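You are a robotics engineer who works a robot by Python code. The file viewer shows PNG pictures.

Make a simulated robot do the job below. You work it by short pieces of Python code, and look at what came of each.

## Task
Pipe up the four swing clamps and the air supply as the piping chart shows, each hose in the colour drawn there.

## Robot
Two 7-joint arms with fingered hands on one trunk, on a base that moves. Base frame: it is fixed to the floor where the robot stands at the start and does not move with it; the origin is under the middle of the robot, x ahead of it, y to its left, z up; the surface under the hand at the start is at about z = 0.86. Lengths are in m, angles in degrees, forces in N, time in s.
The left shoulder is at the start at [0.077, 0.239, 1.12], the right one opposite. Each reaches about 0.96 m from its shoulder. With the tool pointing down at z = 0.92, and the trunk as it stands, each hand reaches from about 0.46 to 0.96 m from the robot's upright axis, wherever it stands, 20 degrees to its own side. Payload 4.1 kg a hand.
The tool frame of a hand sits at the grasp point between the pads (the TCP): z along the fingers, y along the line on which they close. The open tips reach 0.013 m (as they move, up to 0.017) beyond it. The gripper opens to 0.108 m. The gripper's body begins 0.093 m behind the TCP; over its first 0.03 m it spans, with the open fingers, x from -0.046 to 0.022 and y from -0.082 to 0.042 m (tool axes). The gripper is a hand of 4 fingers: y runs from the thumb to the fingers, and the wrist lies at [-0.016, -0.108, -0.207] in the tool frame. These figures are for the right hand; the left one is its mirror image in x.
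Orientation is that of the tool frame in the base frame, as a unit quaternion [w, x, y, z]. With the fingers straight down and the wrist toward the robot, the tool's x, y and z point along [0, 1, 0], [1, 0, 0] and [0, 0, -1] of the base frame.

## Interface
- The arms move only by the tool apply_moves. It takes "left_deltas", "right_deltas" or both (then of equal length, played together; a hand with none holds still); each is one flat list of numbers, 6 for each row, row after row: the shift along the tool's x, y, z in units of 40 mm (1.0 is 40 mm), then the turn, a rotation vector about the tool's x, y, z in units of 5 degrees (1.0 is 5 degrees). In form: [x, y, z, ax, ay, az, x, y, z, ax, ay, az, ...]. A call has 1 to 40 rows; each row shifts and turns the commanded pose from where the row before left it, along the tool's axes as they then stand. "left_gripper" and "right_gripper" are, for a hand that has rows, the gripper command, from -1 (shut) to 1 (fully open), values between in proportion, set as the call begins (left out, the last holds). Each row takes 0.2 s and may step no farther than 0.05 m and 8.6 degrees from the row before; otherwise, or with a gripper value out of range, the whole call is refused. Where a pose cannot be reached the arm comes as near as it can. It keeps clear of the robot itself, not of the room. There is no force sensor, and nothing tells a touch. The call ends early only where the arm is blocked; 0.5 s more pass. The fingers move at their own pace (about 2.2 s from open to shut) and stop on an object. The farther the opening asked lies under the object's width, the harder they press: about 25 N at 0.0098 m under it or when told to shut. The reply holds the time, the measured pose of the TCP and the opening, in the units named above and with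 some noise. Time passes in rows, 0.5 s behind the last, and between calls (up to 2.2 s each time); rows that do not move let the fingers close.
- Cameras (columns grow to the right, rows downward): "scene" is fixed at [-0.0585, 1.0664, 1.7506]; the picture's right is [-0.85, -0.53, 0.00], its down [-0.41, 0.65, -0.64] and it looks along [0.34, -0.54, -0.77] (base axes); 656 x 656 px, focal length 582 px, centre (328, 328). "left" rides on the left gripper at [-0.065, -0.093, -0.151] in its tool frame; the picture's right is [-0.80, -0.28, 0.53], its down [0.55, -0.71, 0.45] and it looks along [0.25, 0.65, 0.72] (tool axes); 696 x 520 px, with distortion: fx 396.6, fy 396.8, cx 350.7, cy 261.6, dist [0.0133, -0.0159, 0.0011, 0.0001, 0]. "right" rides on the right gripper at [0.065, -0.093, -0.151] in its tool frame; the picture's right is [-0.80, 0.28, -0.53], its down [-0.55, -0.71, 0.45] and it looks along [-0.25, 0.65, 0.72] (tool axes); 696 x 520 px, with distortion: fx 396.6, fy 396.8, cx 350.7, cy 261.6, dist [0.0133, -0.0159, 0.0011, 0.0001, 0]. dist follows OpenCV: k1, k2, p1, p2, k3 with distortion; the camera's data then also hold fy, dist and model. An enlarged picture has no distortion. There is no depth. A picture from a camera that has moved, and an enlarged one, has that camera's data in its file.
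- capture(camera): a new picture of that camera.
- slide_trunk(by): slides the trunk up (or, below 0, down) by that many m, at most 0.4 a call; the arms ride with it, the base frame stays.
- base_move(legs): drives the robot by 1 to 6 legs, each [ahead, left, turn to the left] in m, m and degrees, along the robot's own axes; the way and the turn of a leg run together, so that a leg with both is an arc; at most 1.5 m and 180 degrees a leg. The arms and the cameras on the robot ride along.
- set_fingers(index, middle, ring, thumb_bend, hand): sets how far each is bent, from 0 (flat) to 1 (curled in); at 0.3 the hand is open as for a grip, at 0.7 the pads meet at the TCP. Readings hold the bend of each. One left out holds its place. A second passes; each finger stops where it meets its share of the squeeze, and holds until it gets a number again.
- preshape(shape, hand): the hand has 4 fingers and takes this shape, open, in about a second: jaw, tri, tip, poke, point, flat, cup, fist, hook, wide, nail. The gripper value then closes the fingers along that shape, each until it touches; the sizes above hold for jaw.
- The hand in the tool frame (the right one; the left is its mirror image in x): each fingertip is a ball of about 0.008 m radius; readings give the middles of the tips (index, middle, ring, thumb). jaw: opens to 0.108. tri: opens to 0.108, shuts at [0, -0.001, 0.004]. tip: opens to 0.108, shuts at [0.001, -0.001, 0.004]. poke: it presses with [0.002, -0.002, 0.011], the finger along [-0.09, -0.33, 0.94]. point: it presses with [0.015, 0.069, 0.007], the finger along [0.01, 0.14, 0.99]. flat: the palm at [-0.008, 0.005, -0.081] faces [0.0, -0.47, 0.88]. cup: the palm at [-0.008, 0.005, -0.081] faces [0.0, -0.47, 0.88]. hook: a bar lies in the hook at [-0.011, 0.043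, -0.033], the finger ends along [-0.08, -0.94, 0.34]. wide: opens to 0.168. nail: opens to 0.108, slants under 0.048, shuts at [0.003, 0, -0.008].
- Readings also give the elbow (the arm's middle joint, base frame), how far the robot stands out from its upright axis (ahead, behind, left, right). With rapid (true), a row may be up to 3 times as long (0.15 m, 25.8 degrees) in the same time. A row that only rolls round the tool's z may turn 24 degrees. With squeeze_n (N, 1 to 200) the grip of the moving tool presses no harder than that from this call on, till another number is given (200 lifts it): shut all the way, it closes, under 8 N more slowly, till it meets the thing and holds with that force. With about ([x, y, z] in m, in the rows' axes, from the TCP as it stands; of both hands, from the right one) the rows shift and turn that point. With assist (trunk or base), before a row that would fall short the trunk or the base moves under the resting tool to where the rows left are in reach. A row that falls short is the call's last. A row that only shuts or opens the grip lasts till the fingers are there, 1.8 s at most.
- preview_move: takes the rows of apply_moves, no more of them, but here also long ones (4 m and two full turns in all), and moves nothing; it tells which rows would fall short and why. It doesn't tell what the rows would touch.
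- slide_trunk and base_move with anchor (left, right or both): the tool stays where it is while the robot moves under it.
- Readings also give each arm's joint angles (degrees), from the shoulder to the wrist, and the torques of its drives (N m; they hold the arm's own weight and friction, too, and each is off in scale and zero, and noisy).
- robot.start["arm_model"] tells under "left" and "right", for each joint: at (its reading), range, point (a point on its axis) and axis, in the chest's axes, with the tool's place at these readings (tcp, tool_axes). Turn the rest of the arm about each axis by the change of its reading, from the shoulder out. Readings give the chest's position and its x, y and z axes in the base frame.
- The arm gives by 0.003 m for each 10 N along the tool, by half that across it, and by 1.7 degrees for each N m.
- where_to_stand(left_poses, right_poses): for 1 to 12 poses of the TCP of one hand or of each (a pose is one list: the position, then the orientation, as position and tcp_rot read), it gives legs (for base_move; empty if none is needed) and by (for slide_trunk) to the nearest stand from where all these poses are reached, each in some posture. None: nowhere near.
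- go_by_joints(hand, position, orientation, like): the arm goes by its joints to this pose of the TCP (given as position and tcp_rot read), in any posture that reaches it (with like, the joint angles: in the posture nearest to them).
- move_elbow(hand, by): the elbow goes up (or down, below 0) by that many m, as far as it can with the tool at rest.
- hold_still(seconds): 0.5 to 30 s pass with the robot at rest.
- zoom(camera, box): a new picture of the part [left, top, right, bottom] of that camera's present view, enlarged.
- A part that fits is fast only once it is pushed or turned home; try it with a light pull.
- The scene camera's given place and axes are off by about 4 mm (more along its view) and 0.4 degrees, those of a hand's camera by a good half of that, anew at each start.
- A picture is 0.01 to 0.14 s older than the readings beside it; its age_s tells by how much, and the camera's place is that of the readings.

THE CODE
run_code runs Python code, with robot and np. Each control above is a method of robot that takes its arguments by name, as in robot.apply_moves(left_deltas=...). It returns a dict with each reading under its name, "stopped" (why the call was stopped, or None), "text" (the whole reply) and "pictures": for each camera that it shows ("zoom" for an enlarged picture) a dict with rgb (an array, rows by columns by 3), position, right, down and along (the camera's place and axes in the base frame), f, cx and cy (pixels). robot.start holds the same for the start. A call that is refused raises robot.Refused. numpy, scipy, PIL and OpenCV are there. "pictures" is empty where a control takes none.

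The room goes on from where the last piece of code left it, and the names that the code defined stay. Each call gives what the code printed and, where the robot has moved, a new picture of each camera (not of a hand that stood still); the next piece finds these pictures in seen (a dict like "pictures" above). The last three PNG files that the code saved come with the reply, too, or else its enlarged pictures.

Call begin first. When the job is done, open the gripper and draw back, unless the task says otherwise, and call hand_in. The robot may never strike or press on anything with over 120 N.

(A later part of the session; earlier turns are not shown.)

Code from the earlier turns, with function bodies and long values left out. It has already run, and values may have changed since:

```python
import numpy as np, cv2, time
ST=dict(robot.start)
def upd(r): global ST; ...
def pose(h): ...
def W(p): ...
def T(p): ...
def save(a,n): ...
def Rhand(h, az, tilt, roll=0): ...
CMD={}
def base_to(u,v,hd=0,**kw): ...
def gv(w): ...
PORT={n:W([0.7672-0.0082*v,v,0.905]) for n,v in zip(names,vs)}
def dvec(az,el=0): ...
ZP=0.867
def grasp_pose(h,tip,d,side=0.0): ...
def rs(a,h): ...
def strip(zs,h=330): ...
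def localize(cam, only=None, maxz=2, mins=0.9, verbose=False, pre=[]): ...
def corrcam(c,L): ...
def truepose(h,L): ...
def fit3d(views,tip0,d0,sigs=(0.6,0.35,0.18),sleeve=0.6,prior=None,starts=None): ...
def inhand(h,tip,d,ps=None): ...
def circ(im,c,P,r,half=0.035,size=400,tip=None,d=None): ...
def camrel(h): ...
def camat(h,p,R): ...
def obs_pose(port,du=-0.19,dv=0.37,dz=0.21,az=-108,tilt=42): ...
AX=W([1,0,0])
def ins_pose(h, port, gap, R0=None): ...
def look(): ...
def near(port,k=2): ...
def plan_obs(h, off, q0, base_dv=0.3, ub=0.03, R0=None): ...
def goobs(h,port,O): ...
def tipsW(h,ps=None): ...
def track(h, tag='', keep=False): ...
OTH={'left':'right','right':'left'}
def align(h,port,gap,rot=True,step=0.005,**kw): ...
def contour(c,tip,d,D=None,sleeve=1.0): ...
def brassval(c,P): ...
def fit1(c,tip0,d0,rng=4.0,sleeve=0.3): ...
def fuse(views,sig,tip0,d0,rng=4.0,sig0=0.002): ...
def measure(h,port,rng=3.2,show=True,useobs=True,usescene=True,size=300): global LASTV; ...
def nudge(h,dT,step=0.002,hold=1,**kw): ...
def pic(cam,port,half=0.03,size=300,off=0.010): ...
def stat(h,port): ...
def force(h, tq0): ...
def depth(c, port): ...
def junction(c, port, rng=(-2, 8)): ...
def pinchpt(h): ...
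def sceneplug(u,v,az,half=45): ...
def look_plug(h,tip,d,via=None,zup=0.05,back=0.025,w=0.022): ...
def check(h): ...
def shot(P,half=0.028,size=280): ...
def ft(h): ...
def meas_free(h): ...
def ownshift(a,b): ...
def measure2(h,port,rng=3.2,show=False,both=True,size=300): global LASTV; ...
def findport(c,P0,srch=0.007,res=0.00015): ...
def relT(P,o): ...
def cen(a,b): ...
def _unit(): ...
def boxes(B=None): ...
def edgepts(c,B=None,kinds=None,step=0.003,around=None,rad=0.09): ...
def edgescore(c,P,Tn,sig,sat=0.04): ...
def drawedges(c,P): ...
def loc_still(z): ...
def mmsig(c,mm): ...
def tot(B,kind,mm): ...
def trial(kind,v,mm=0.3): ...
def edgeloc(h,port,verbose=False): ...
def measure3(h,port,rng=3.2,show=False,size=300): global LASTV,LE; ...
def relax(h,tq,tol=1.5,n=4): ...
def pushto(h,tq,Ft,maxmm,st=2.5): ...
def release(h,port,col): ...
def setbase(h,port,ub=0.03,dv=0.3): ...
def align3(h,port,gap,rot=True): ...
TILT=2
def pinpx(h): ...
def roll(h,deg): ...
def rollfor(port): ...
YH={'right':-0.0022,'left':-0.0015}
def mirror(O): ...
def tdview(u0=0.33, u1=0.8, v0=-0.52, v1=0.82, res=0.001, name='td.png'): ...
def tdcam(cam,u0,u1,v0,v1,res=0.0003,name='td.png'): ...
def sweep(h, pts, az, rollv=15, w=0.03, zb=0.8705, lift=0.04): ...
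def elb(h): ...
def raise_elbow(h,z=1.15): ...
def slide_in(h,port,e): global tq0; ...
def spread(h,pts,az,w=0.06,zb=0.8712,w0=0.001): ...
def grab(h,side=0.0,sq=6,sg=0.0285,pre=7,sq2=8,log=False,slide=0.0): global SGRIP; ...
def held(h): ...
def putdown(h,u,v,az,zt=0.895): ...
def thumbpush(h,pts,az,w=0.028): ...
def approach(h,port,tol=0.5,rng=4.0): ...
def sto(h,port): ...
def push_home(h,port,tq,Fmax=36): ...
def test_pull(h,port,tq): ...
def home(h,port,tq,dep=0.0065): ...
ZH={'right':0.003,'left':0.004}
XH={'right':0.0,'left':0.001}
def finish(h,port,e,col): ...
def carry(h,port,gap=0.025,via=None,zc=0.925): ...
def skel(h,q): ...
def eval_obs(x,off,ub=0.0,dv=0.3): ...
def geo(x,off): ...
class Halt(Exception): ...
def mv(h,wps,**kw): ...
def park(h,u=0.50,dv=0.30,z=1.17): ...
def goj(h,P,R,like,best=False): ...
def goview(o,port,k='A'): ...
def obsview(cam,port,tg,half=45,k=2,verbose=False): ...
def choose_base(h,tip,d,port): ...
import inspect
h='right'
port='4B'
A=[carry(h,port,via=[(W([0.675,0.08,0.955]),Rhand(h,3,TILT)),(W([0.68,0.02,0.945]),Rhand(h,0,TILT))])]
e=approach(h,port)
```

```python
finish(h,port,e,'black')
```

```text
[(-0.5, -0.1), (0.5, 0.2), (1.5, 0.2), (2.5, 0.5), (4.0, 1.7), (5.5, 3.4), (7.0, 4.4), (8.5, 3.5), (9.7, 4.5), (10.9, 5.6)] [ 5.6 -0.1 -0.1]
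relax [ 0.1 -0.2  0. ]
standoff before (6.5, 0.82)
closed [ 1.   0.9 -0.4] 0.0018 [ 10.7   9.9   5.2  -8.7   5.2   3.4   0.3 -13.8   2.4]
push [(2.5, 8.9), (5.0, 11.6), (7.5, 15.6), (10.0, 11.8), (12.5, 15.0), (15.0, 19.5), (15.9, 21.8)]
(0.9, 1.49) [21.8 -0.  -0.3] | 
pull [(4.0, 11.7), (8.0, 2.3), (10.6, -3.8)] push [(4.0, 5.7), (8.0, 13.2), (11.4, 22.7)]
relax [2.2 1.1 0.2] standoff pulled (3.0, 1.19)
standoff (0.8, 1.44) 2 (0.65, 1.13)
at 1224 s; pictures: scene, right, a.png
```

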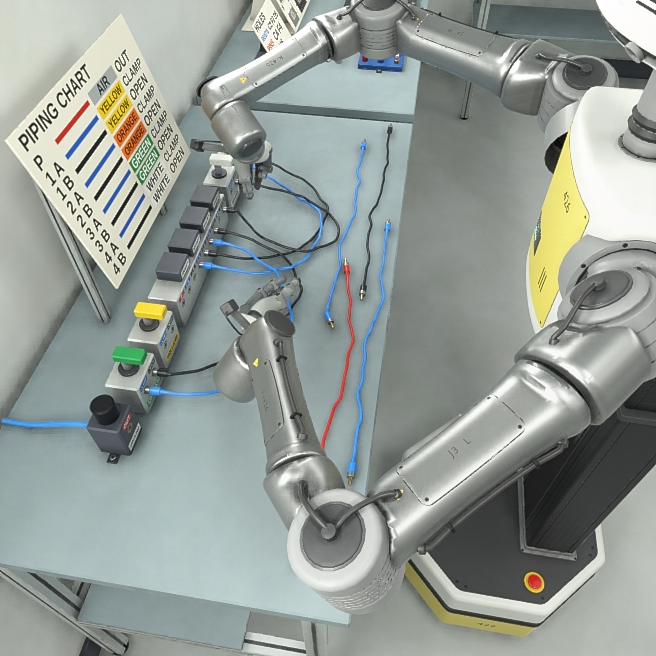

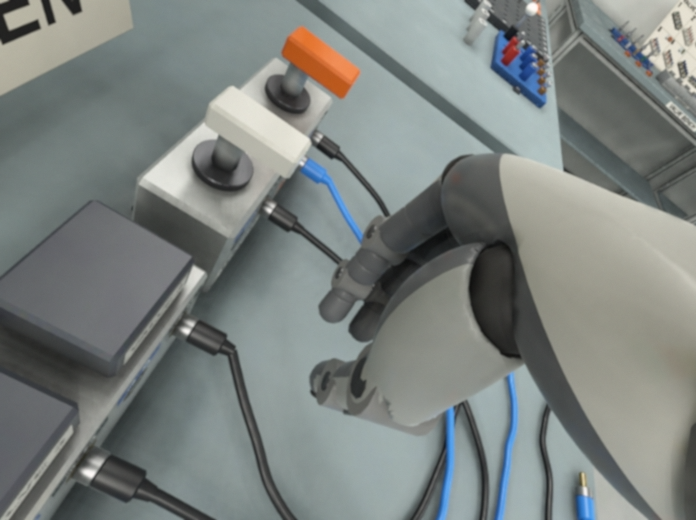

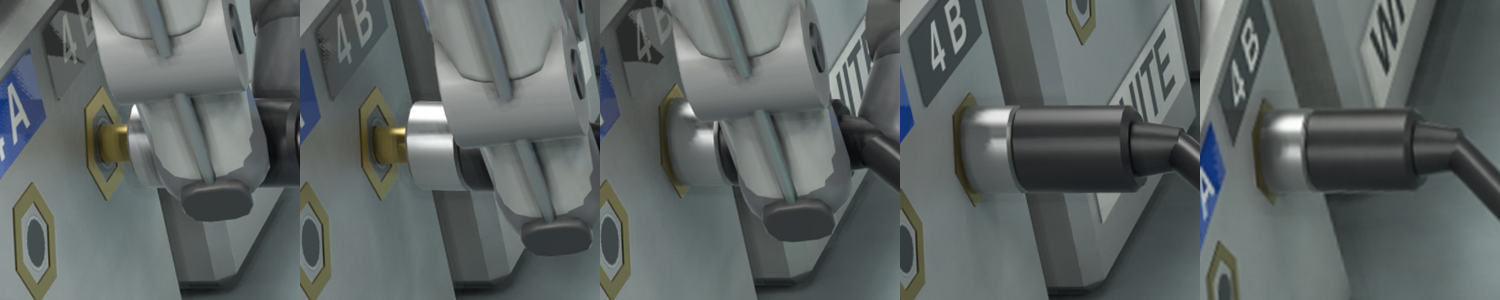

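```python
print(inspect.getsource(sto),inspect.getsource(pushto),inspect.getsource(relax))
def test_pull(h,port,tq):
    global PULLPIC
    print('pull',pushto(h,tq,-4.5,17,st=4),end=' ');j2=sto(h,port);PULLPIC=pic(OTH[h],port,half=0.026,off=0.014);save(PULLPIC,'p.png')
    print('push',pushto(h,tq,22,14,st=4));print('relax',relax(h,tq,tol=2.5),'standoff pulled',j2)
def regrip(h,port,back=0.0):
    rf=rollfor(port);R=Rhand(h,0,9 if rf else 3,5*rf)
    p=PORT[port]+AX*(0.013-0.036+XH[h]-back)-R@np.array([0,YH[h],ZH[h]])
    mv(h,[(p+W([-0.02,0,0.04]),R),(p+W([-0.004,0,0.022]),R)],step=0.008,grip=gv(0.018),hold=2,quiet=True,squeeze_n=200)
    L=edgeloc(h,port);p0,R0=truepose(h,L);CMD[h]=(p0,R0);mv(h,[(p+W([-0.002,0,0.008]),R),(p,R)],step=0.004,ang=2,hold=1,quiet=True)
    return pic(OTH[h],port,half=0.026,off=0.014)
A=[regrip(h,port,back=0.001)];save(np.hstack(A),'a.png')
```

```text
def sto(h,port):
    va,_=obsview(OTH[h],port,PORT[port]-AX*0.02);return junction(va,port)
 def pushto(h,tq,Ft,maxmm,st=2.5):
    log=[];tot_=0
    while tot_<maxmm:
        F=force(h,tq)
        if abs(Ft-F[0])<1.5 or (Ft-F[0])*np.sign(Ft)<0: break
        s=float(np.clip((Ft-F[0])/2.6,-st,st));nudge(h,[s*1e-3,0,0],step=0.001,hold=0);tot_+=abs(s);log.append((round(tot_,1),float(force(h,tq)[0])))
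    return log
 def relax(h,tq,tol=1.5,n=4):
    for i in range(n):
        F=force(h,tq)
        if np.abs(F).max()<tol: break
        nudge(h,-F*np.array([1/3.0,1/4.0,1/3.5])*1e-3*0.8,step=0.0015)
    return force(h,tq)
at 1228 s; pictures: scene, right, a.png
```

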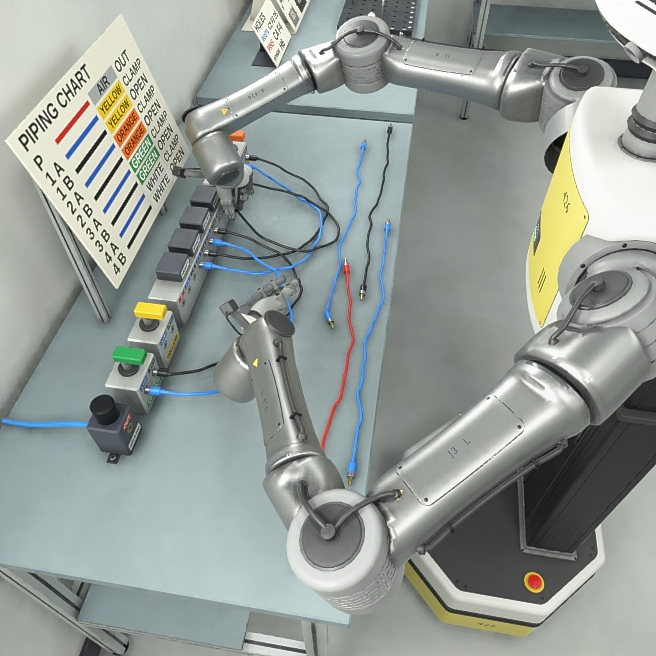

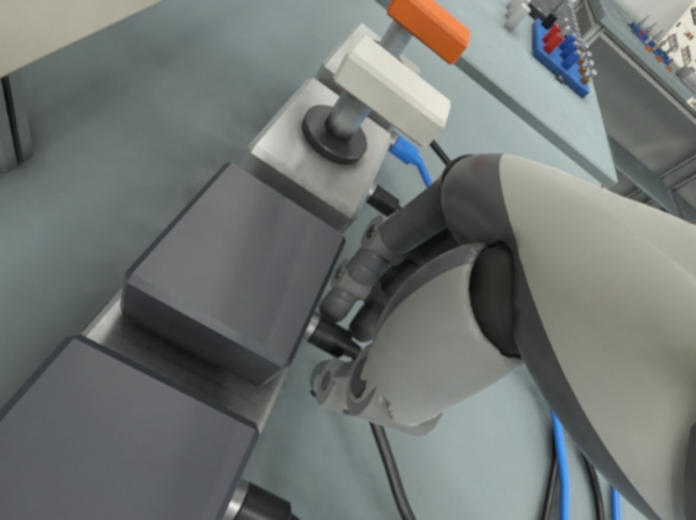

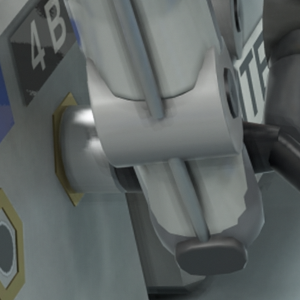

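```python
tq=np.array(ST[h+'_joint torques'])
upd(robot.apply_moves(**{h+'_deltas':[0]*6*4,h+'_gripper':-1,'squeeze_n':22}));print('closed',force(h,tq),ST[h+'_grip_width'],ft(h))
A=[pic('left',port,half=0.026,off=0.014)]
print(pushto(h,tq,-7,10,st=2));print(sto(h,port),force(h,tq));A.append(pic('left',port,half=0.026,off=0.014))
print(pushto(h,tq,24,16,st=4));print(sto(h,port));print(relax(h,tq,tol=2.5))
A+=release(h,port,'black');save(np.hstack(A),'a.png')
```

```text
closed [ 1.5 -0.1  0.6] 0.0031 [  8.7  10.9   4.2  -8.4   3.9   4.8   0.5 -13.3   3.1]
[(2.0, -2.6), (3.7, -7.5)]
(0.6, 1.18) [-7.5 -0.5  0.5]
[(4.0, -0.0), (8.0, 10.2), (12.0, 19.1), (13.9, 22.8)]
(0.4, 0.83)
[ 2.4 -0.2 -0.1]
standoff (0.5, 1.44) 2 (0.35, 1.17)
at 1244 s; pictures: scene, right, a.png
```

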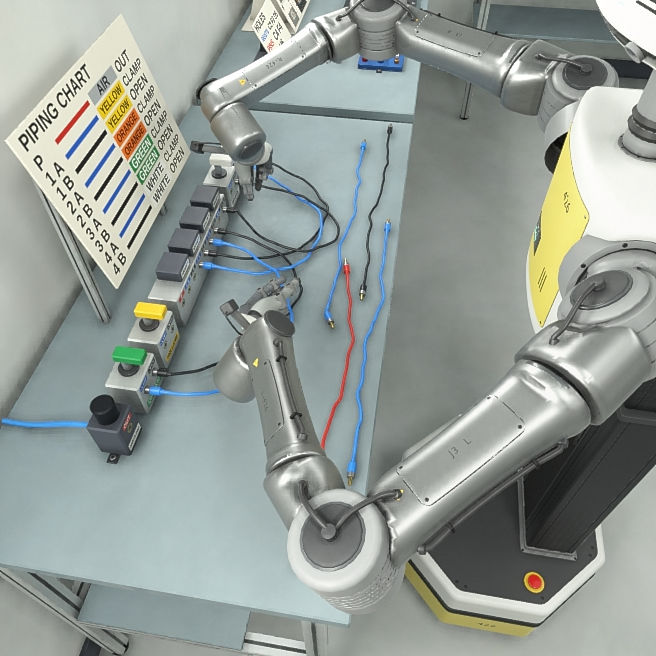

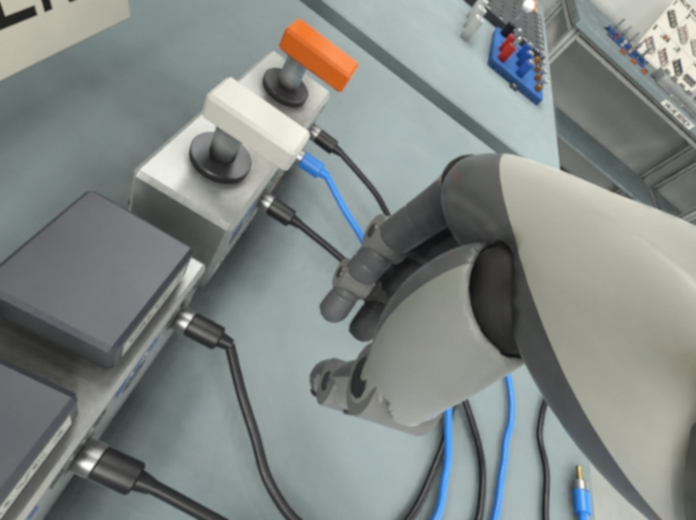

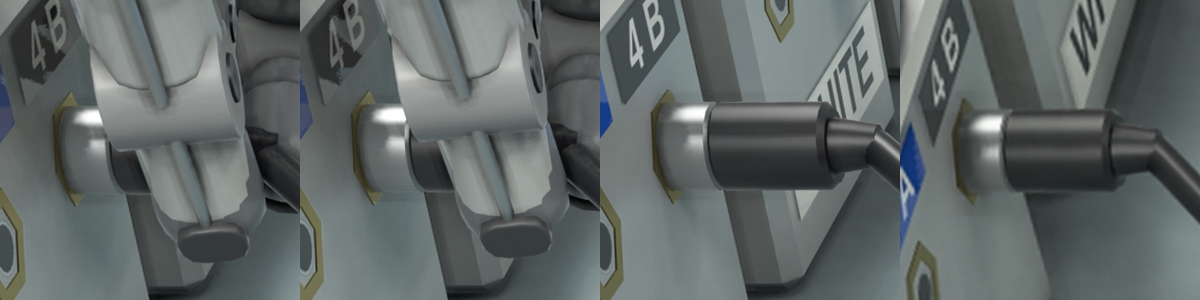

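```python
park('left',dv=0.45,z=1.2);
p0,R0=CMD['right'];mv('right',[(W([0.60,-0.05,1.05]),Rhand('right',45,TILT))],step=0.02,quiet=True)
tdview()
```

```text
left q [ 82. 121. -77. 135.  86. -48.  69.] elbow [0.0492 0.9003 1.3915]
at 1251 s; pictures: scene, right, left, td.png
```

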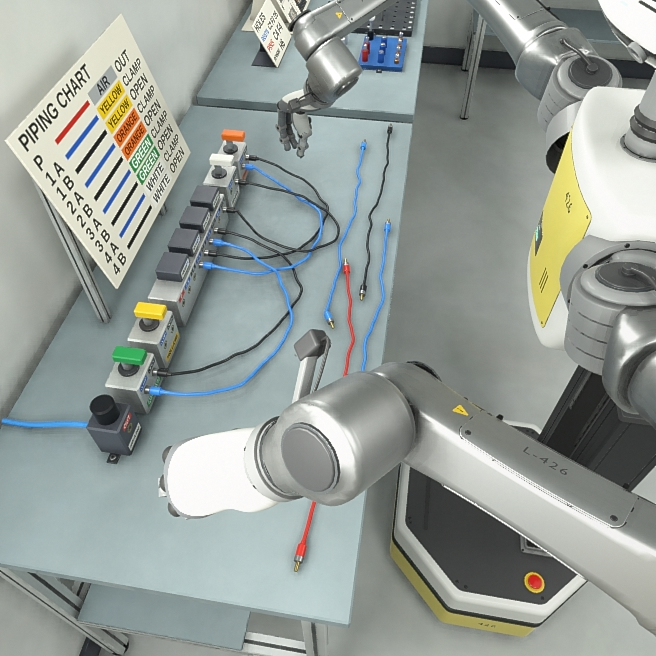

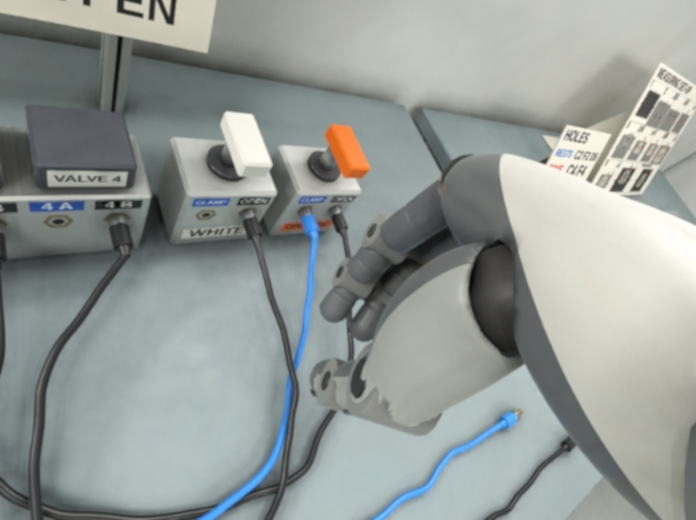

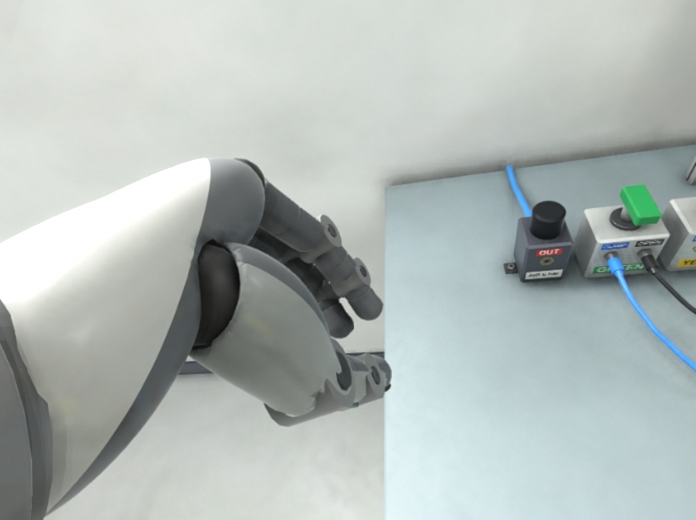

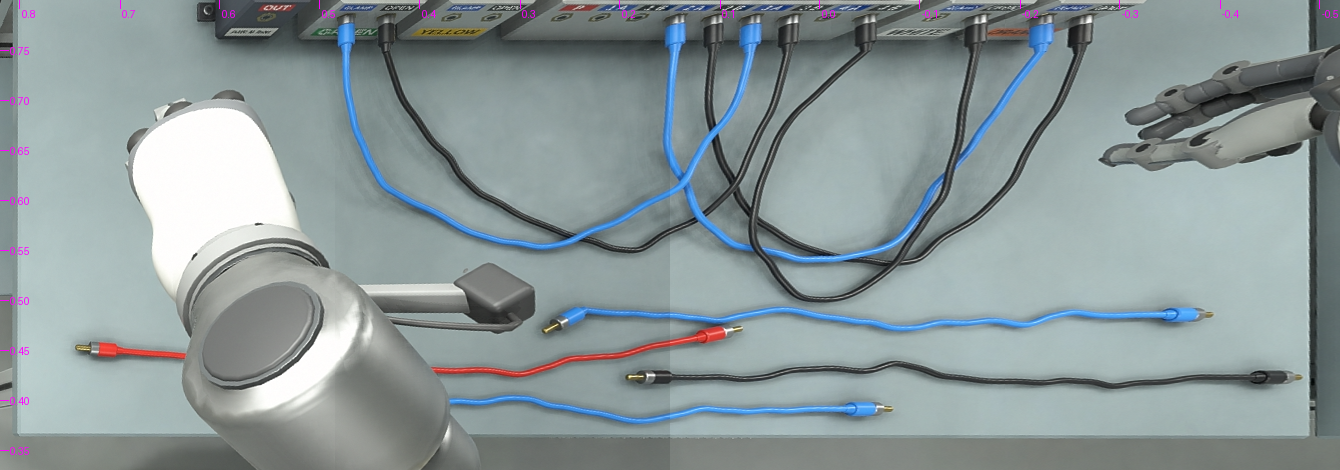

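```python
t,d=sceneplug(0.469,0.277,119,half=35)
ub,vb=choose_base('right',t,d,'4A');print(ub,vb)
```

```text
scene: tip [0.4684 0.2786 0.867 ] az 118.1 0.6
[(27, -0.03, 0.22, 27, 31, 114, 33), (26, -0.03, 0.3, 26, 34, 118, 38), (25, -0.03, 0.38, 25, 36, 119, 38), (21, 0.02, 0.22, 21, 31, 123, 53)]
-0.03 0.2643099651130141
at 1251 s; pictures: 2313_zoom.png
```

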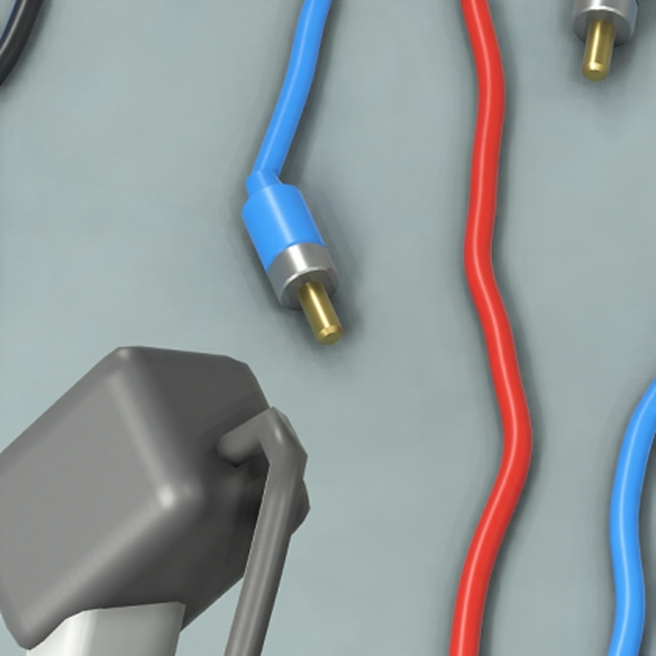

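```python
base_to(-0.04,0.30)
A=[look_plug(h,t,d,via=[(W([0.53,0.15,1.0]),Rhand(h,90,TILT))])];print(elb(h));A.append(grab(h,sq2=9));print(held(h));save(np.hstack(A),'a.png')
```

```text
base (array([-0.0442,  0.3008]), np.float64(-0.8000000000000007))
own: tip [0.4679 0.2771 0.867 ] az 117.8 0.63 q [  83.   52.  -92.  115. -132.   50. -108.]
[ 0.3743 -0.134   1.2806]
press [ 0.2  1.1 -6.9] steps 0 tips z [0.8689 0.8678 0.8695] [294.2 324.5]
   closed w 0.0056 [ 10.6   9.1   5.3  -9.2  10.    4.2   1.1 -14.9   3.9] [290.1 330. ]
   40 w 0.0045 [  9.5   9.1   5.1  -8.9  10.3   4.6   1.1 -14.9   3.9] [288.3 331.8]
held? score 0.62 tip [29.8 -6.9 10.4] dir [ 0.987 -0.116  0.094] w 0.0045 [  9.1  10.3 -14.9]
True
at 1266 s; pictures: scene, right, left, a.png
```

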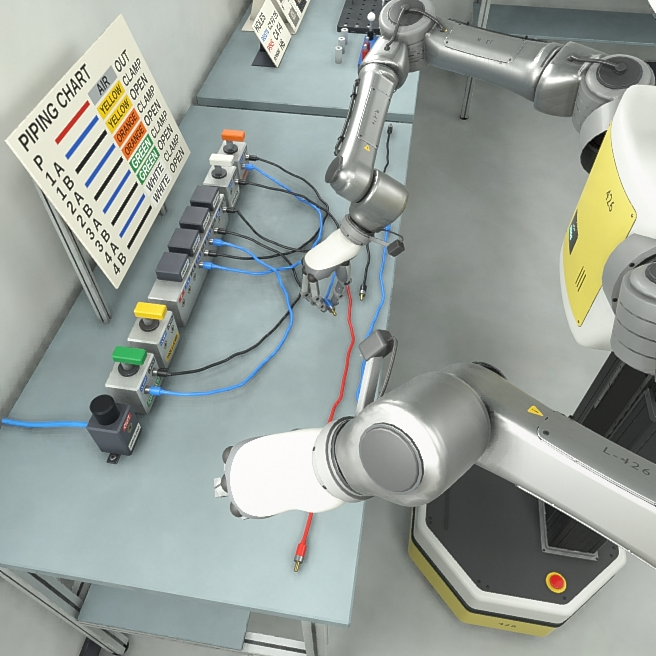

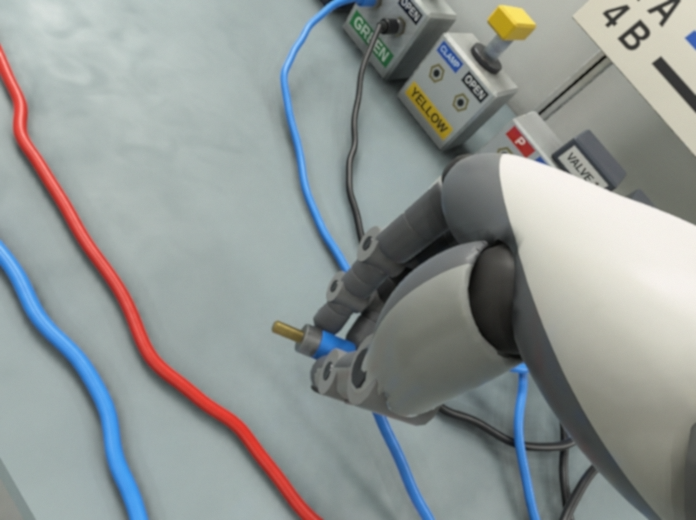

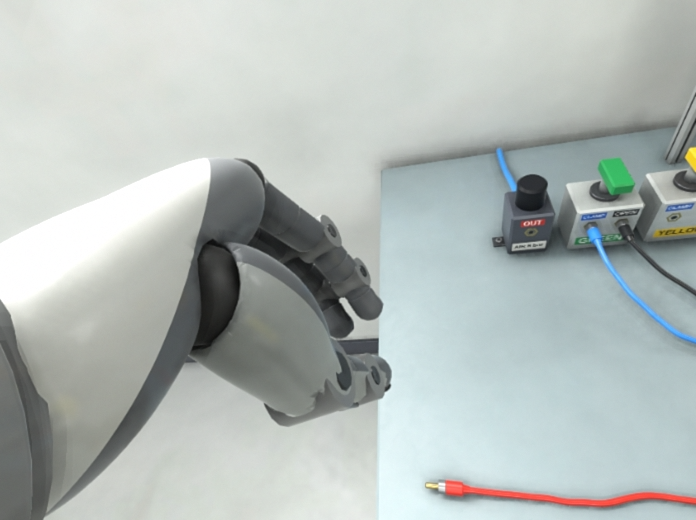

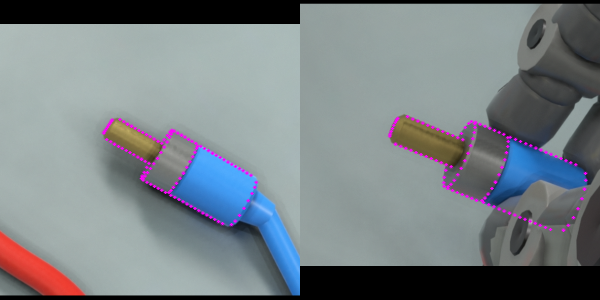

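```python
putdown(h,0.495,0.305,85)
p0,R0=CMD[h];mv(h,[(p0+W([0,-0.025,0]),R0)],quiet=True,hold=2)
tdcam('right',0.42,0.56,0.24,0.42)
```

```text
at 1275 s; pictures: scene, right, td.png
```

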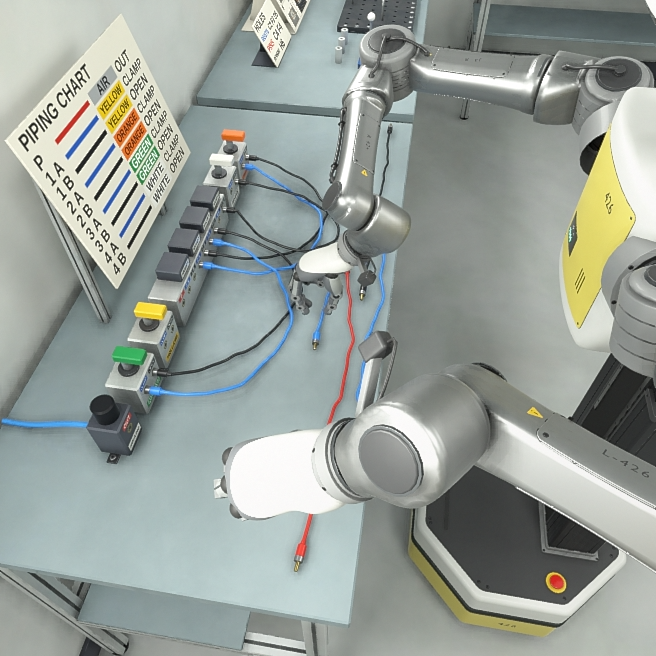

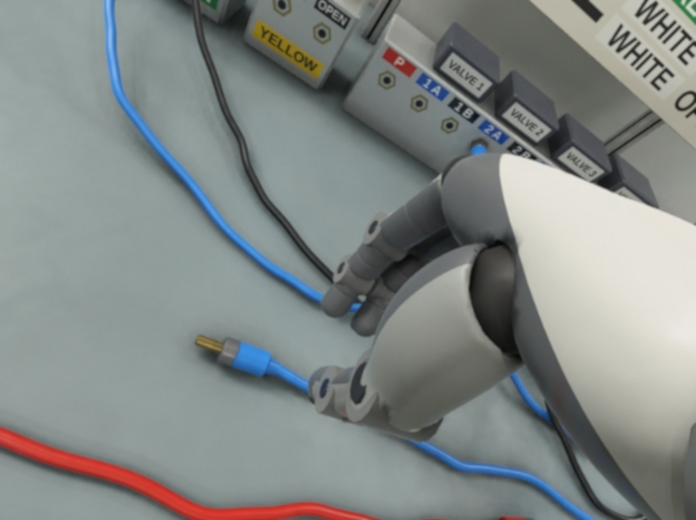

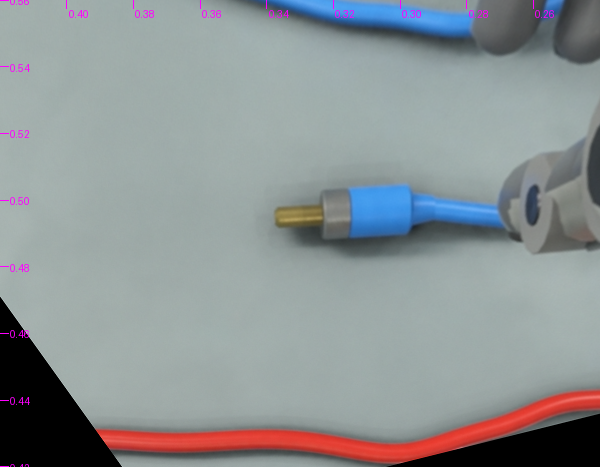

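```python
A=[look_plug(h,W([0.495,0.338,ZP]),dvec(93))];A.append(grab(h,sq2=9));print(held(h));save(np.hstack(A),'a.png')
```

```text
own: tip [0.4945 0.3365 0.867 ] az 93.5 0.64 q [  80.   38.  -84.  112. -136.   77.  -84.]
press [-0.7 -0.1 -6.2] steps 0 tips z [0.8677 0.8692 0.8698] [297.2 321.7]
   closed w 0.0099 [ 10.1  10.8   4.5  -9.7  12.3   4.2  -0.1 -13.9   2.3] [293.7 326.8]
   40 w 0.0078 [ 10.4  10.4   4.6  -9.3  11.1   4.   -0.1 -13.9   2.3] [292.3 328.8]
held? score 0.6 tip [29.4 -3.2  8.1] dir [ 0.995 -0.06   0.062] w 0.0078 [ 10.4  11.1 -13.9]
True
at 1287 s; pictures: scene, right, a.png
```

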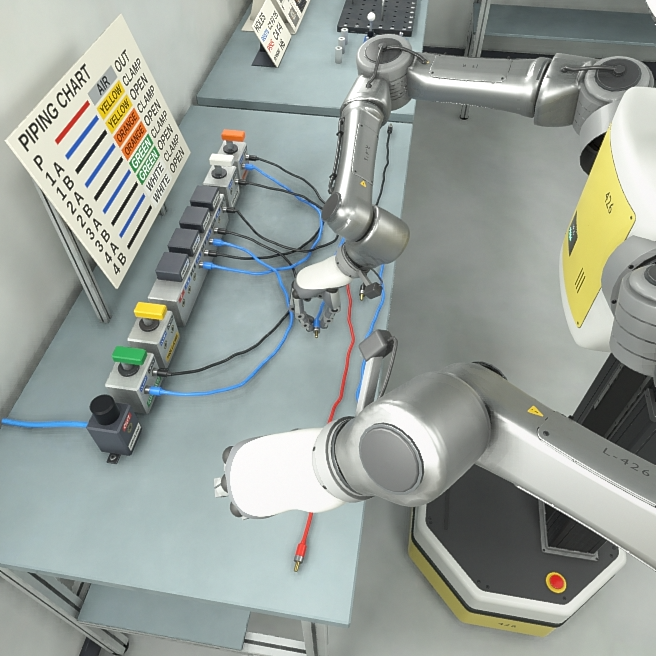

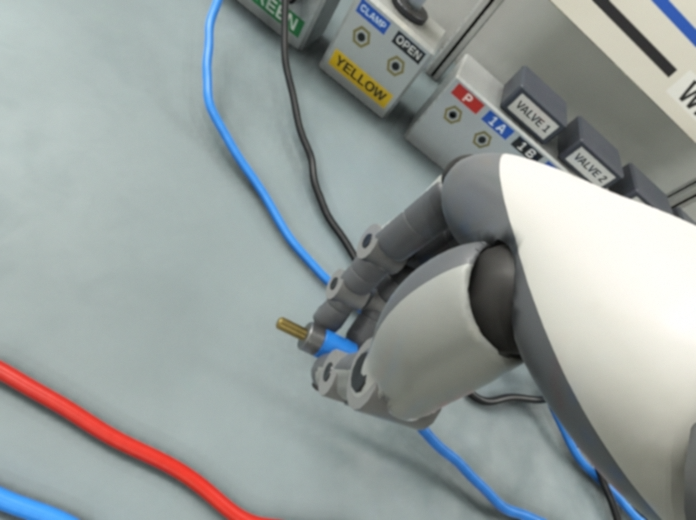

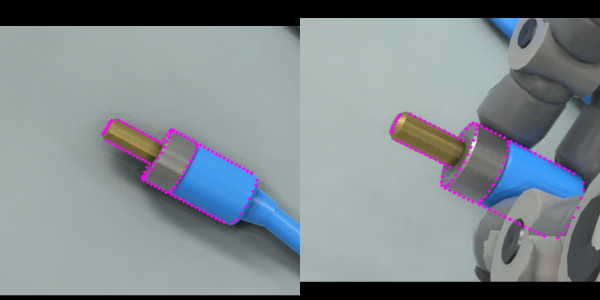

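```python
port='4A'
mv(h,[(np.r_[CMD[h][0][:2],0.94],CMD[h][1]),(W([0.56,0.28,0.955]),Rhand(h,55,TILT)),(W([0.61,0.20,0.96]),Rhand(h,20,TILT))],step=0.012,ang=4,hold=1)
print(held(h));base_to(0.01,0.31);print(held(h),T(pose(h)[0]))
A=[check(h)];save(np.hstack(A),'a.png')
```

```text
right at [0.608  0.2    0.9583] err mm [-2.  -0.  -1.7] deg [0.2 0.4 0.1] w 0.0078 q [  86.   31.  -84.   78. -116.  103.  -47.]
True
base (array([0.0119, 0.307 ]), np.float64(-0.5000000000000036))
True [0.6633 0.2095 0.9583]
held? score 0.6 tip [28.9 -2.9  7.8] dir [ 0.993 -0.075  0.07 ] w 0.0082 [  9.6  11.6 -13.9]
at 1294 s; pictures: scene, right, left, a.png
```

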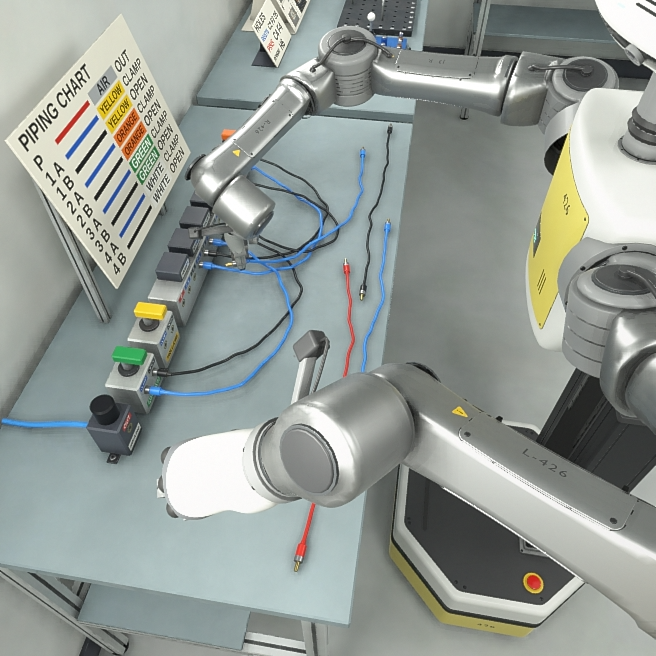

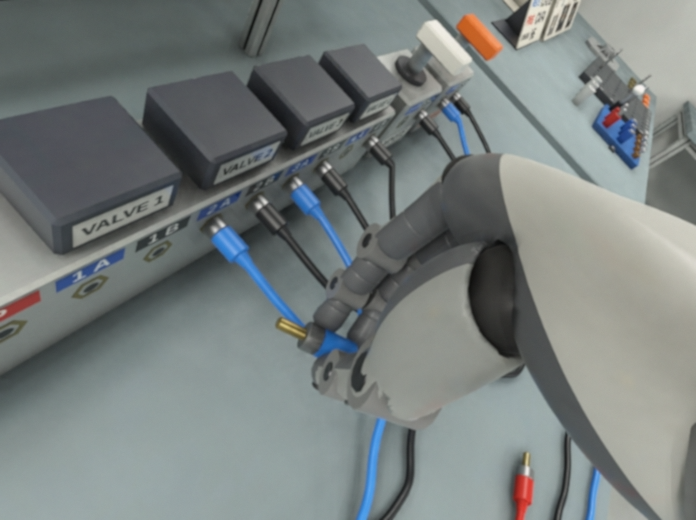

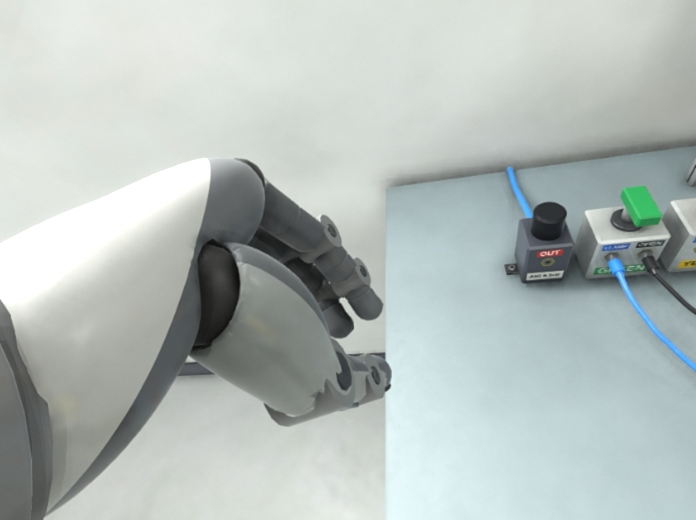

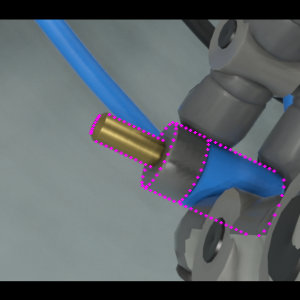

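```python
A=[carry(h,port,via=[(W([0.675,0.11,0.955]),Rhand(h,3,TILT)),(W([0.68,0.05,0.945]),Rhand(h,0,TILT))])];print(held(h))
goview('left',port)
e=approach(h,port); save(LASTV,'b.png'); print(e, ST[h+'_joint angles'])
```

```text
right at [0.7058 0.0436 0.9151] err mm [-1.1  0.  -0.5] deg [0.3 0.  0.1] w 0.0082 q [  80.   41.  -88.   66. -112.   97.  -42.]
held? score 0.58 tip [30.3 -3.4  8.4] dir [ 0.993 -0.079  0.072] w 0.0082 [  9.6  11.6 -13.9]
True
left q [ 53.  61. -61. 115. 128. -30.  66.] elbow [0.3478 0.8295 1.1672]
watcher q [ 50.  59. -60. 113. 127. -31.  63.] elbow [0.3456 0.8219 1.1443]
tip-port [-23.57   0.93   0.04] az,el [1. 2.] [('r', 0.59, 0.0, -0.2), ('l', 0.42, -0.0, 0.2)] n 1 edge 0.57 [-0.5 -0.2  1.1] inhand [31.6 -4.8  8.6] w 0.0083
tip-port [-4.43 -0.5  -0.11] az,el [0.6 0.7] [('r', 0.49, 0.1, -0.3), ('l', 0.45, -0.0, 0.3)] n 1 edge 0.59 [-1.3  0.7 -0.1] inhand [31.5 -3.1  8.2] w 0.0083
tip-port [-4.86  0.09  0.05] az,el [0.7 1.6] [('r', 0.51, 0.1, -0.4), ('l', 0.44, -0.0, 0.4)] n 1 edge 0.59 [-0.5 -0.1  0. ] inhand [31.8 -4.5  7.7] w 0.0083
[-0.0049  0.0001  0.    ] [81.5, 37.8, -88.5, 58.6, -111.3, 97.8, -46.8]
at 1306 s; pictures: scene, right, left, b.png
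```

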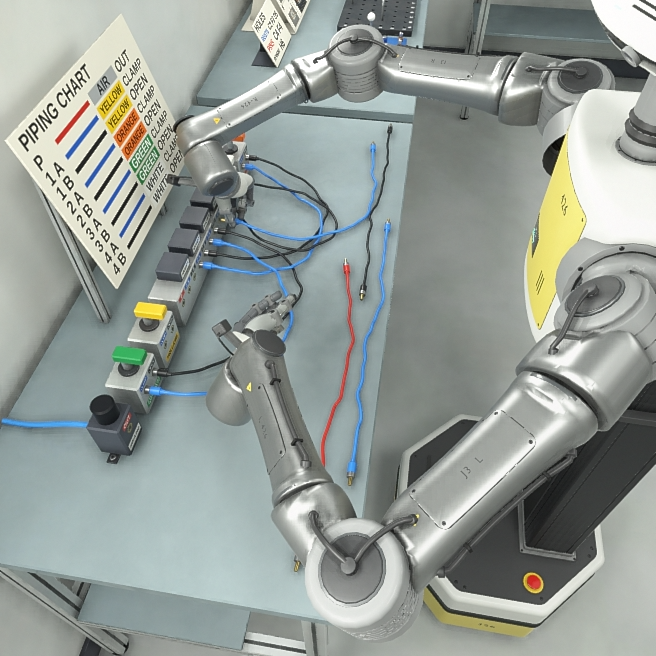

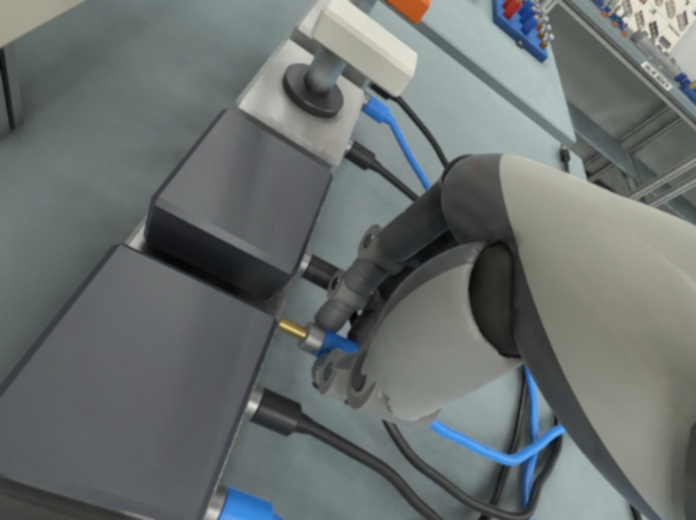

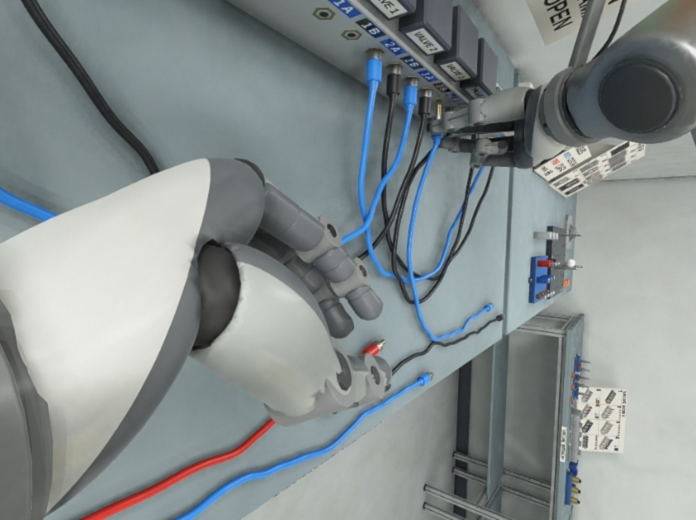

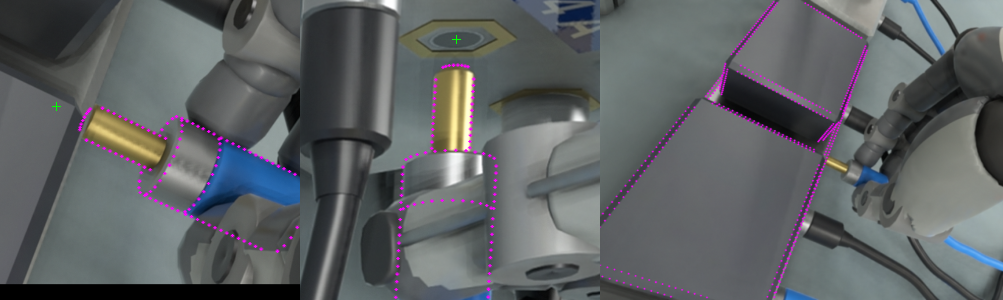

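```python
finish(h,port,e,'blue')
```

```text
[(-0.5, -0.4), (0.5, -0.6), (1.5, -0.5), (2.5, -0.1), (4.0, 0.2), (5.5, 2.4), (7.0, 4.5), (8.5, 2.5), (9.7, 3.8), (10.9, 5.4)] [5.4 0.2 1. ]
relax [0.7 0.6 0.8]
standoff before (6.45, 0.89)
closed [1.5 1.7 0.3] 0.0042 [  9.5   7.8   3.8  -8.3   4.1   4.3   0.2 -15.7   4. ]
push [(2.5, 9.0), (5.0, 12.5), (7.5, 18.4), (8.9, 14.1), (11.4, 15.4), (13.9, 20.6)]
(8.6, 0.43) [20.6  1.7 -2.6] | (7.65, 0.37) [26.   2.2 -3. ] | (7.25, 0.38) [29.9  2.8 -3.3] | (7.2, 0.39) [33.2  1.7 -1.4] | (7.2, 0.34) [33.8  1.7 -1.1] | (6.6, 0.37) [39.9  0.7 -0.9] | 
NOT HOME
at 1340 s; pictures: scene, right, a.png
```

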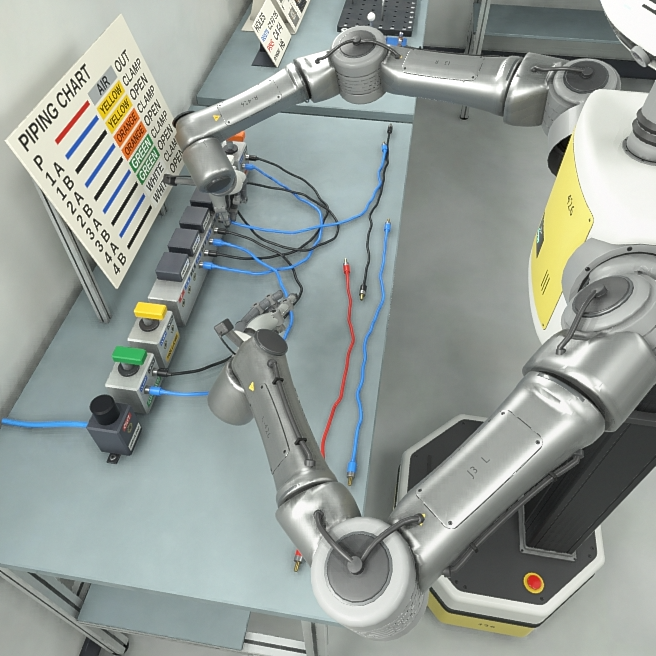

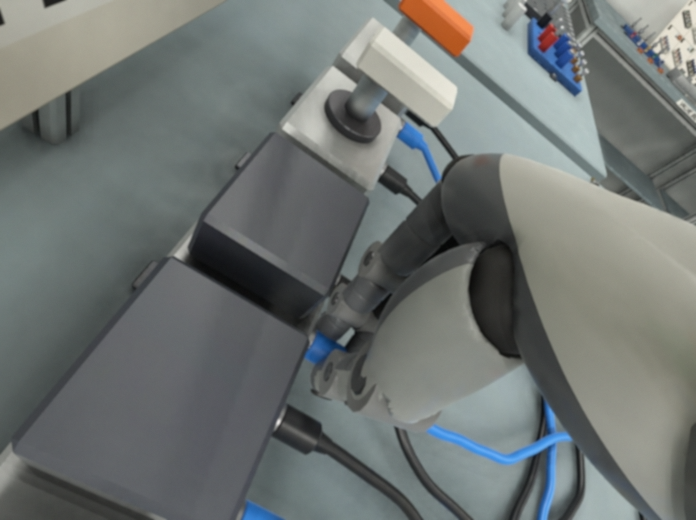

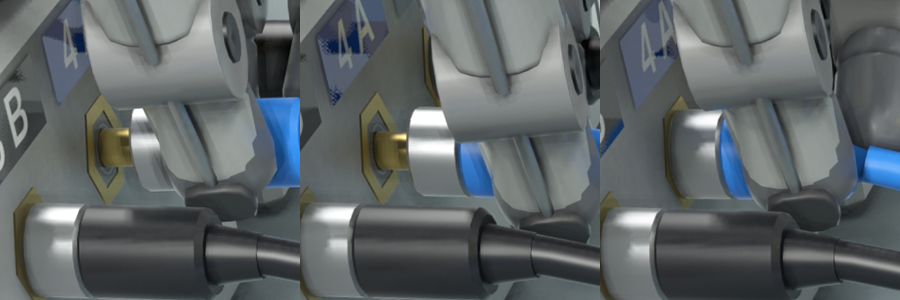

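```python
print(pushto(h,tq1,-5,26,st=4),force(h,tq1));A=[pic('left',port,half=0.026,off=0.014)];print(sto(h,port))
print('push',pushto(h,tq1,20,14,st=4));print('relax',relax(h,tq1,tol=2.5))
A+=release(h,port,'blue');save(np.hstack(A),'a.png')
```

```text
[(4.0, 30.6), (8.0, 18.5), (12.0, 9.3), (16.0, -2.0), (17.2, -5.1)] [-5.1  0.6  0.6]
(0.45, 1.42)
push [(4.0, 6.4), (8.0, 15.1), (9.9, 21.0)]
relax [ 1.7  2.  -1.7]
standoff (1.05, 1.51) 1 (1.0, 1.15)
at 1357 s; pictures: scene, right, a.png
```

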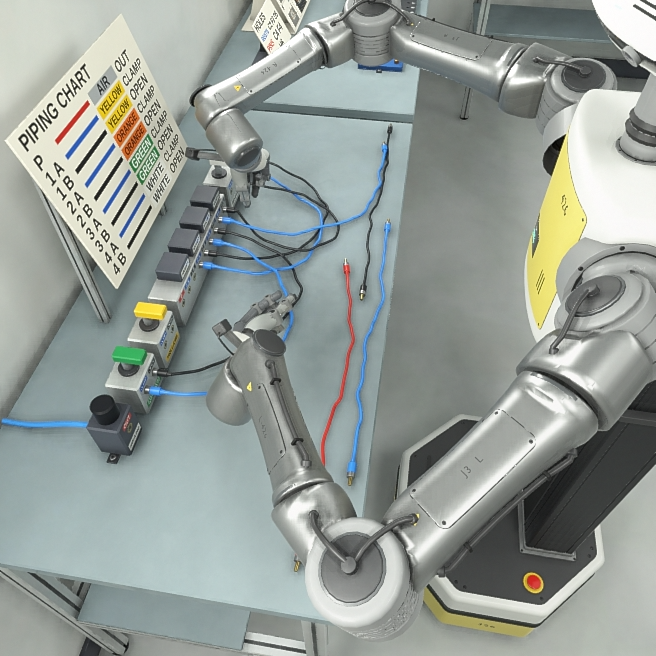

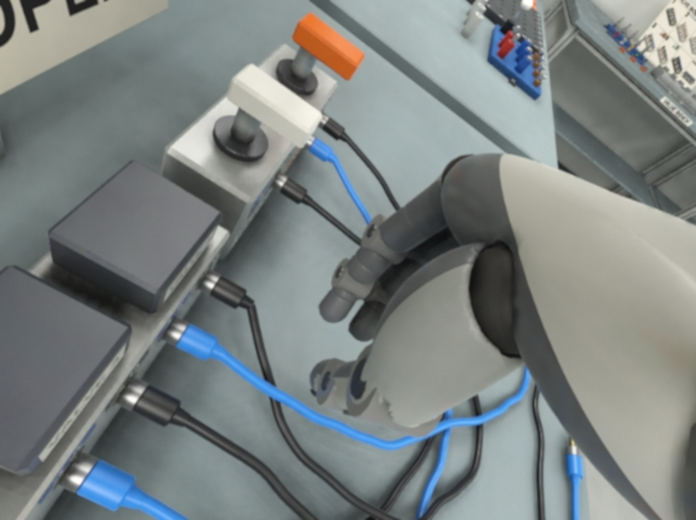

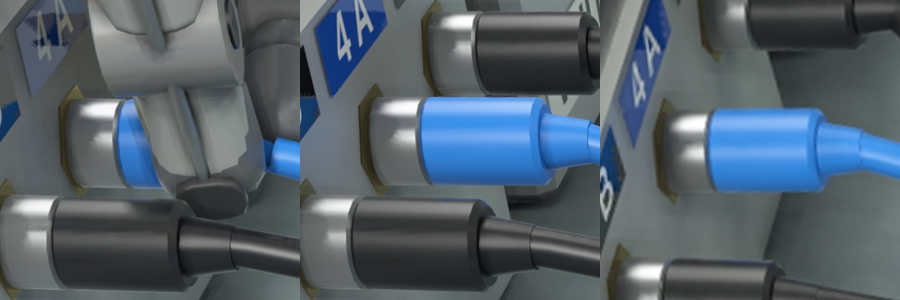

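```python
park('left',dv=0.36);park('right',dv=0.36)
base_to(-0.08,-0.33)
tdview(0.33,0.80,-0.55,0.3,0.0007)
```

```text
left q [ 23. 123. -25. 144.  68. -39.  98.] elbow [0.0883 0.8724 1.4518]
right q [  85.  110.  -77.  123.  -92.   52. -115.] elbow [ 0.108  -0.2928  1.3832]
base (array([-0.0759, -0.332 ]), np.float64(-3.552713678800501e-15))
at 1370 s; pictures: scene, right, left, td.png
```

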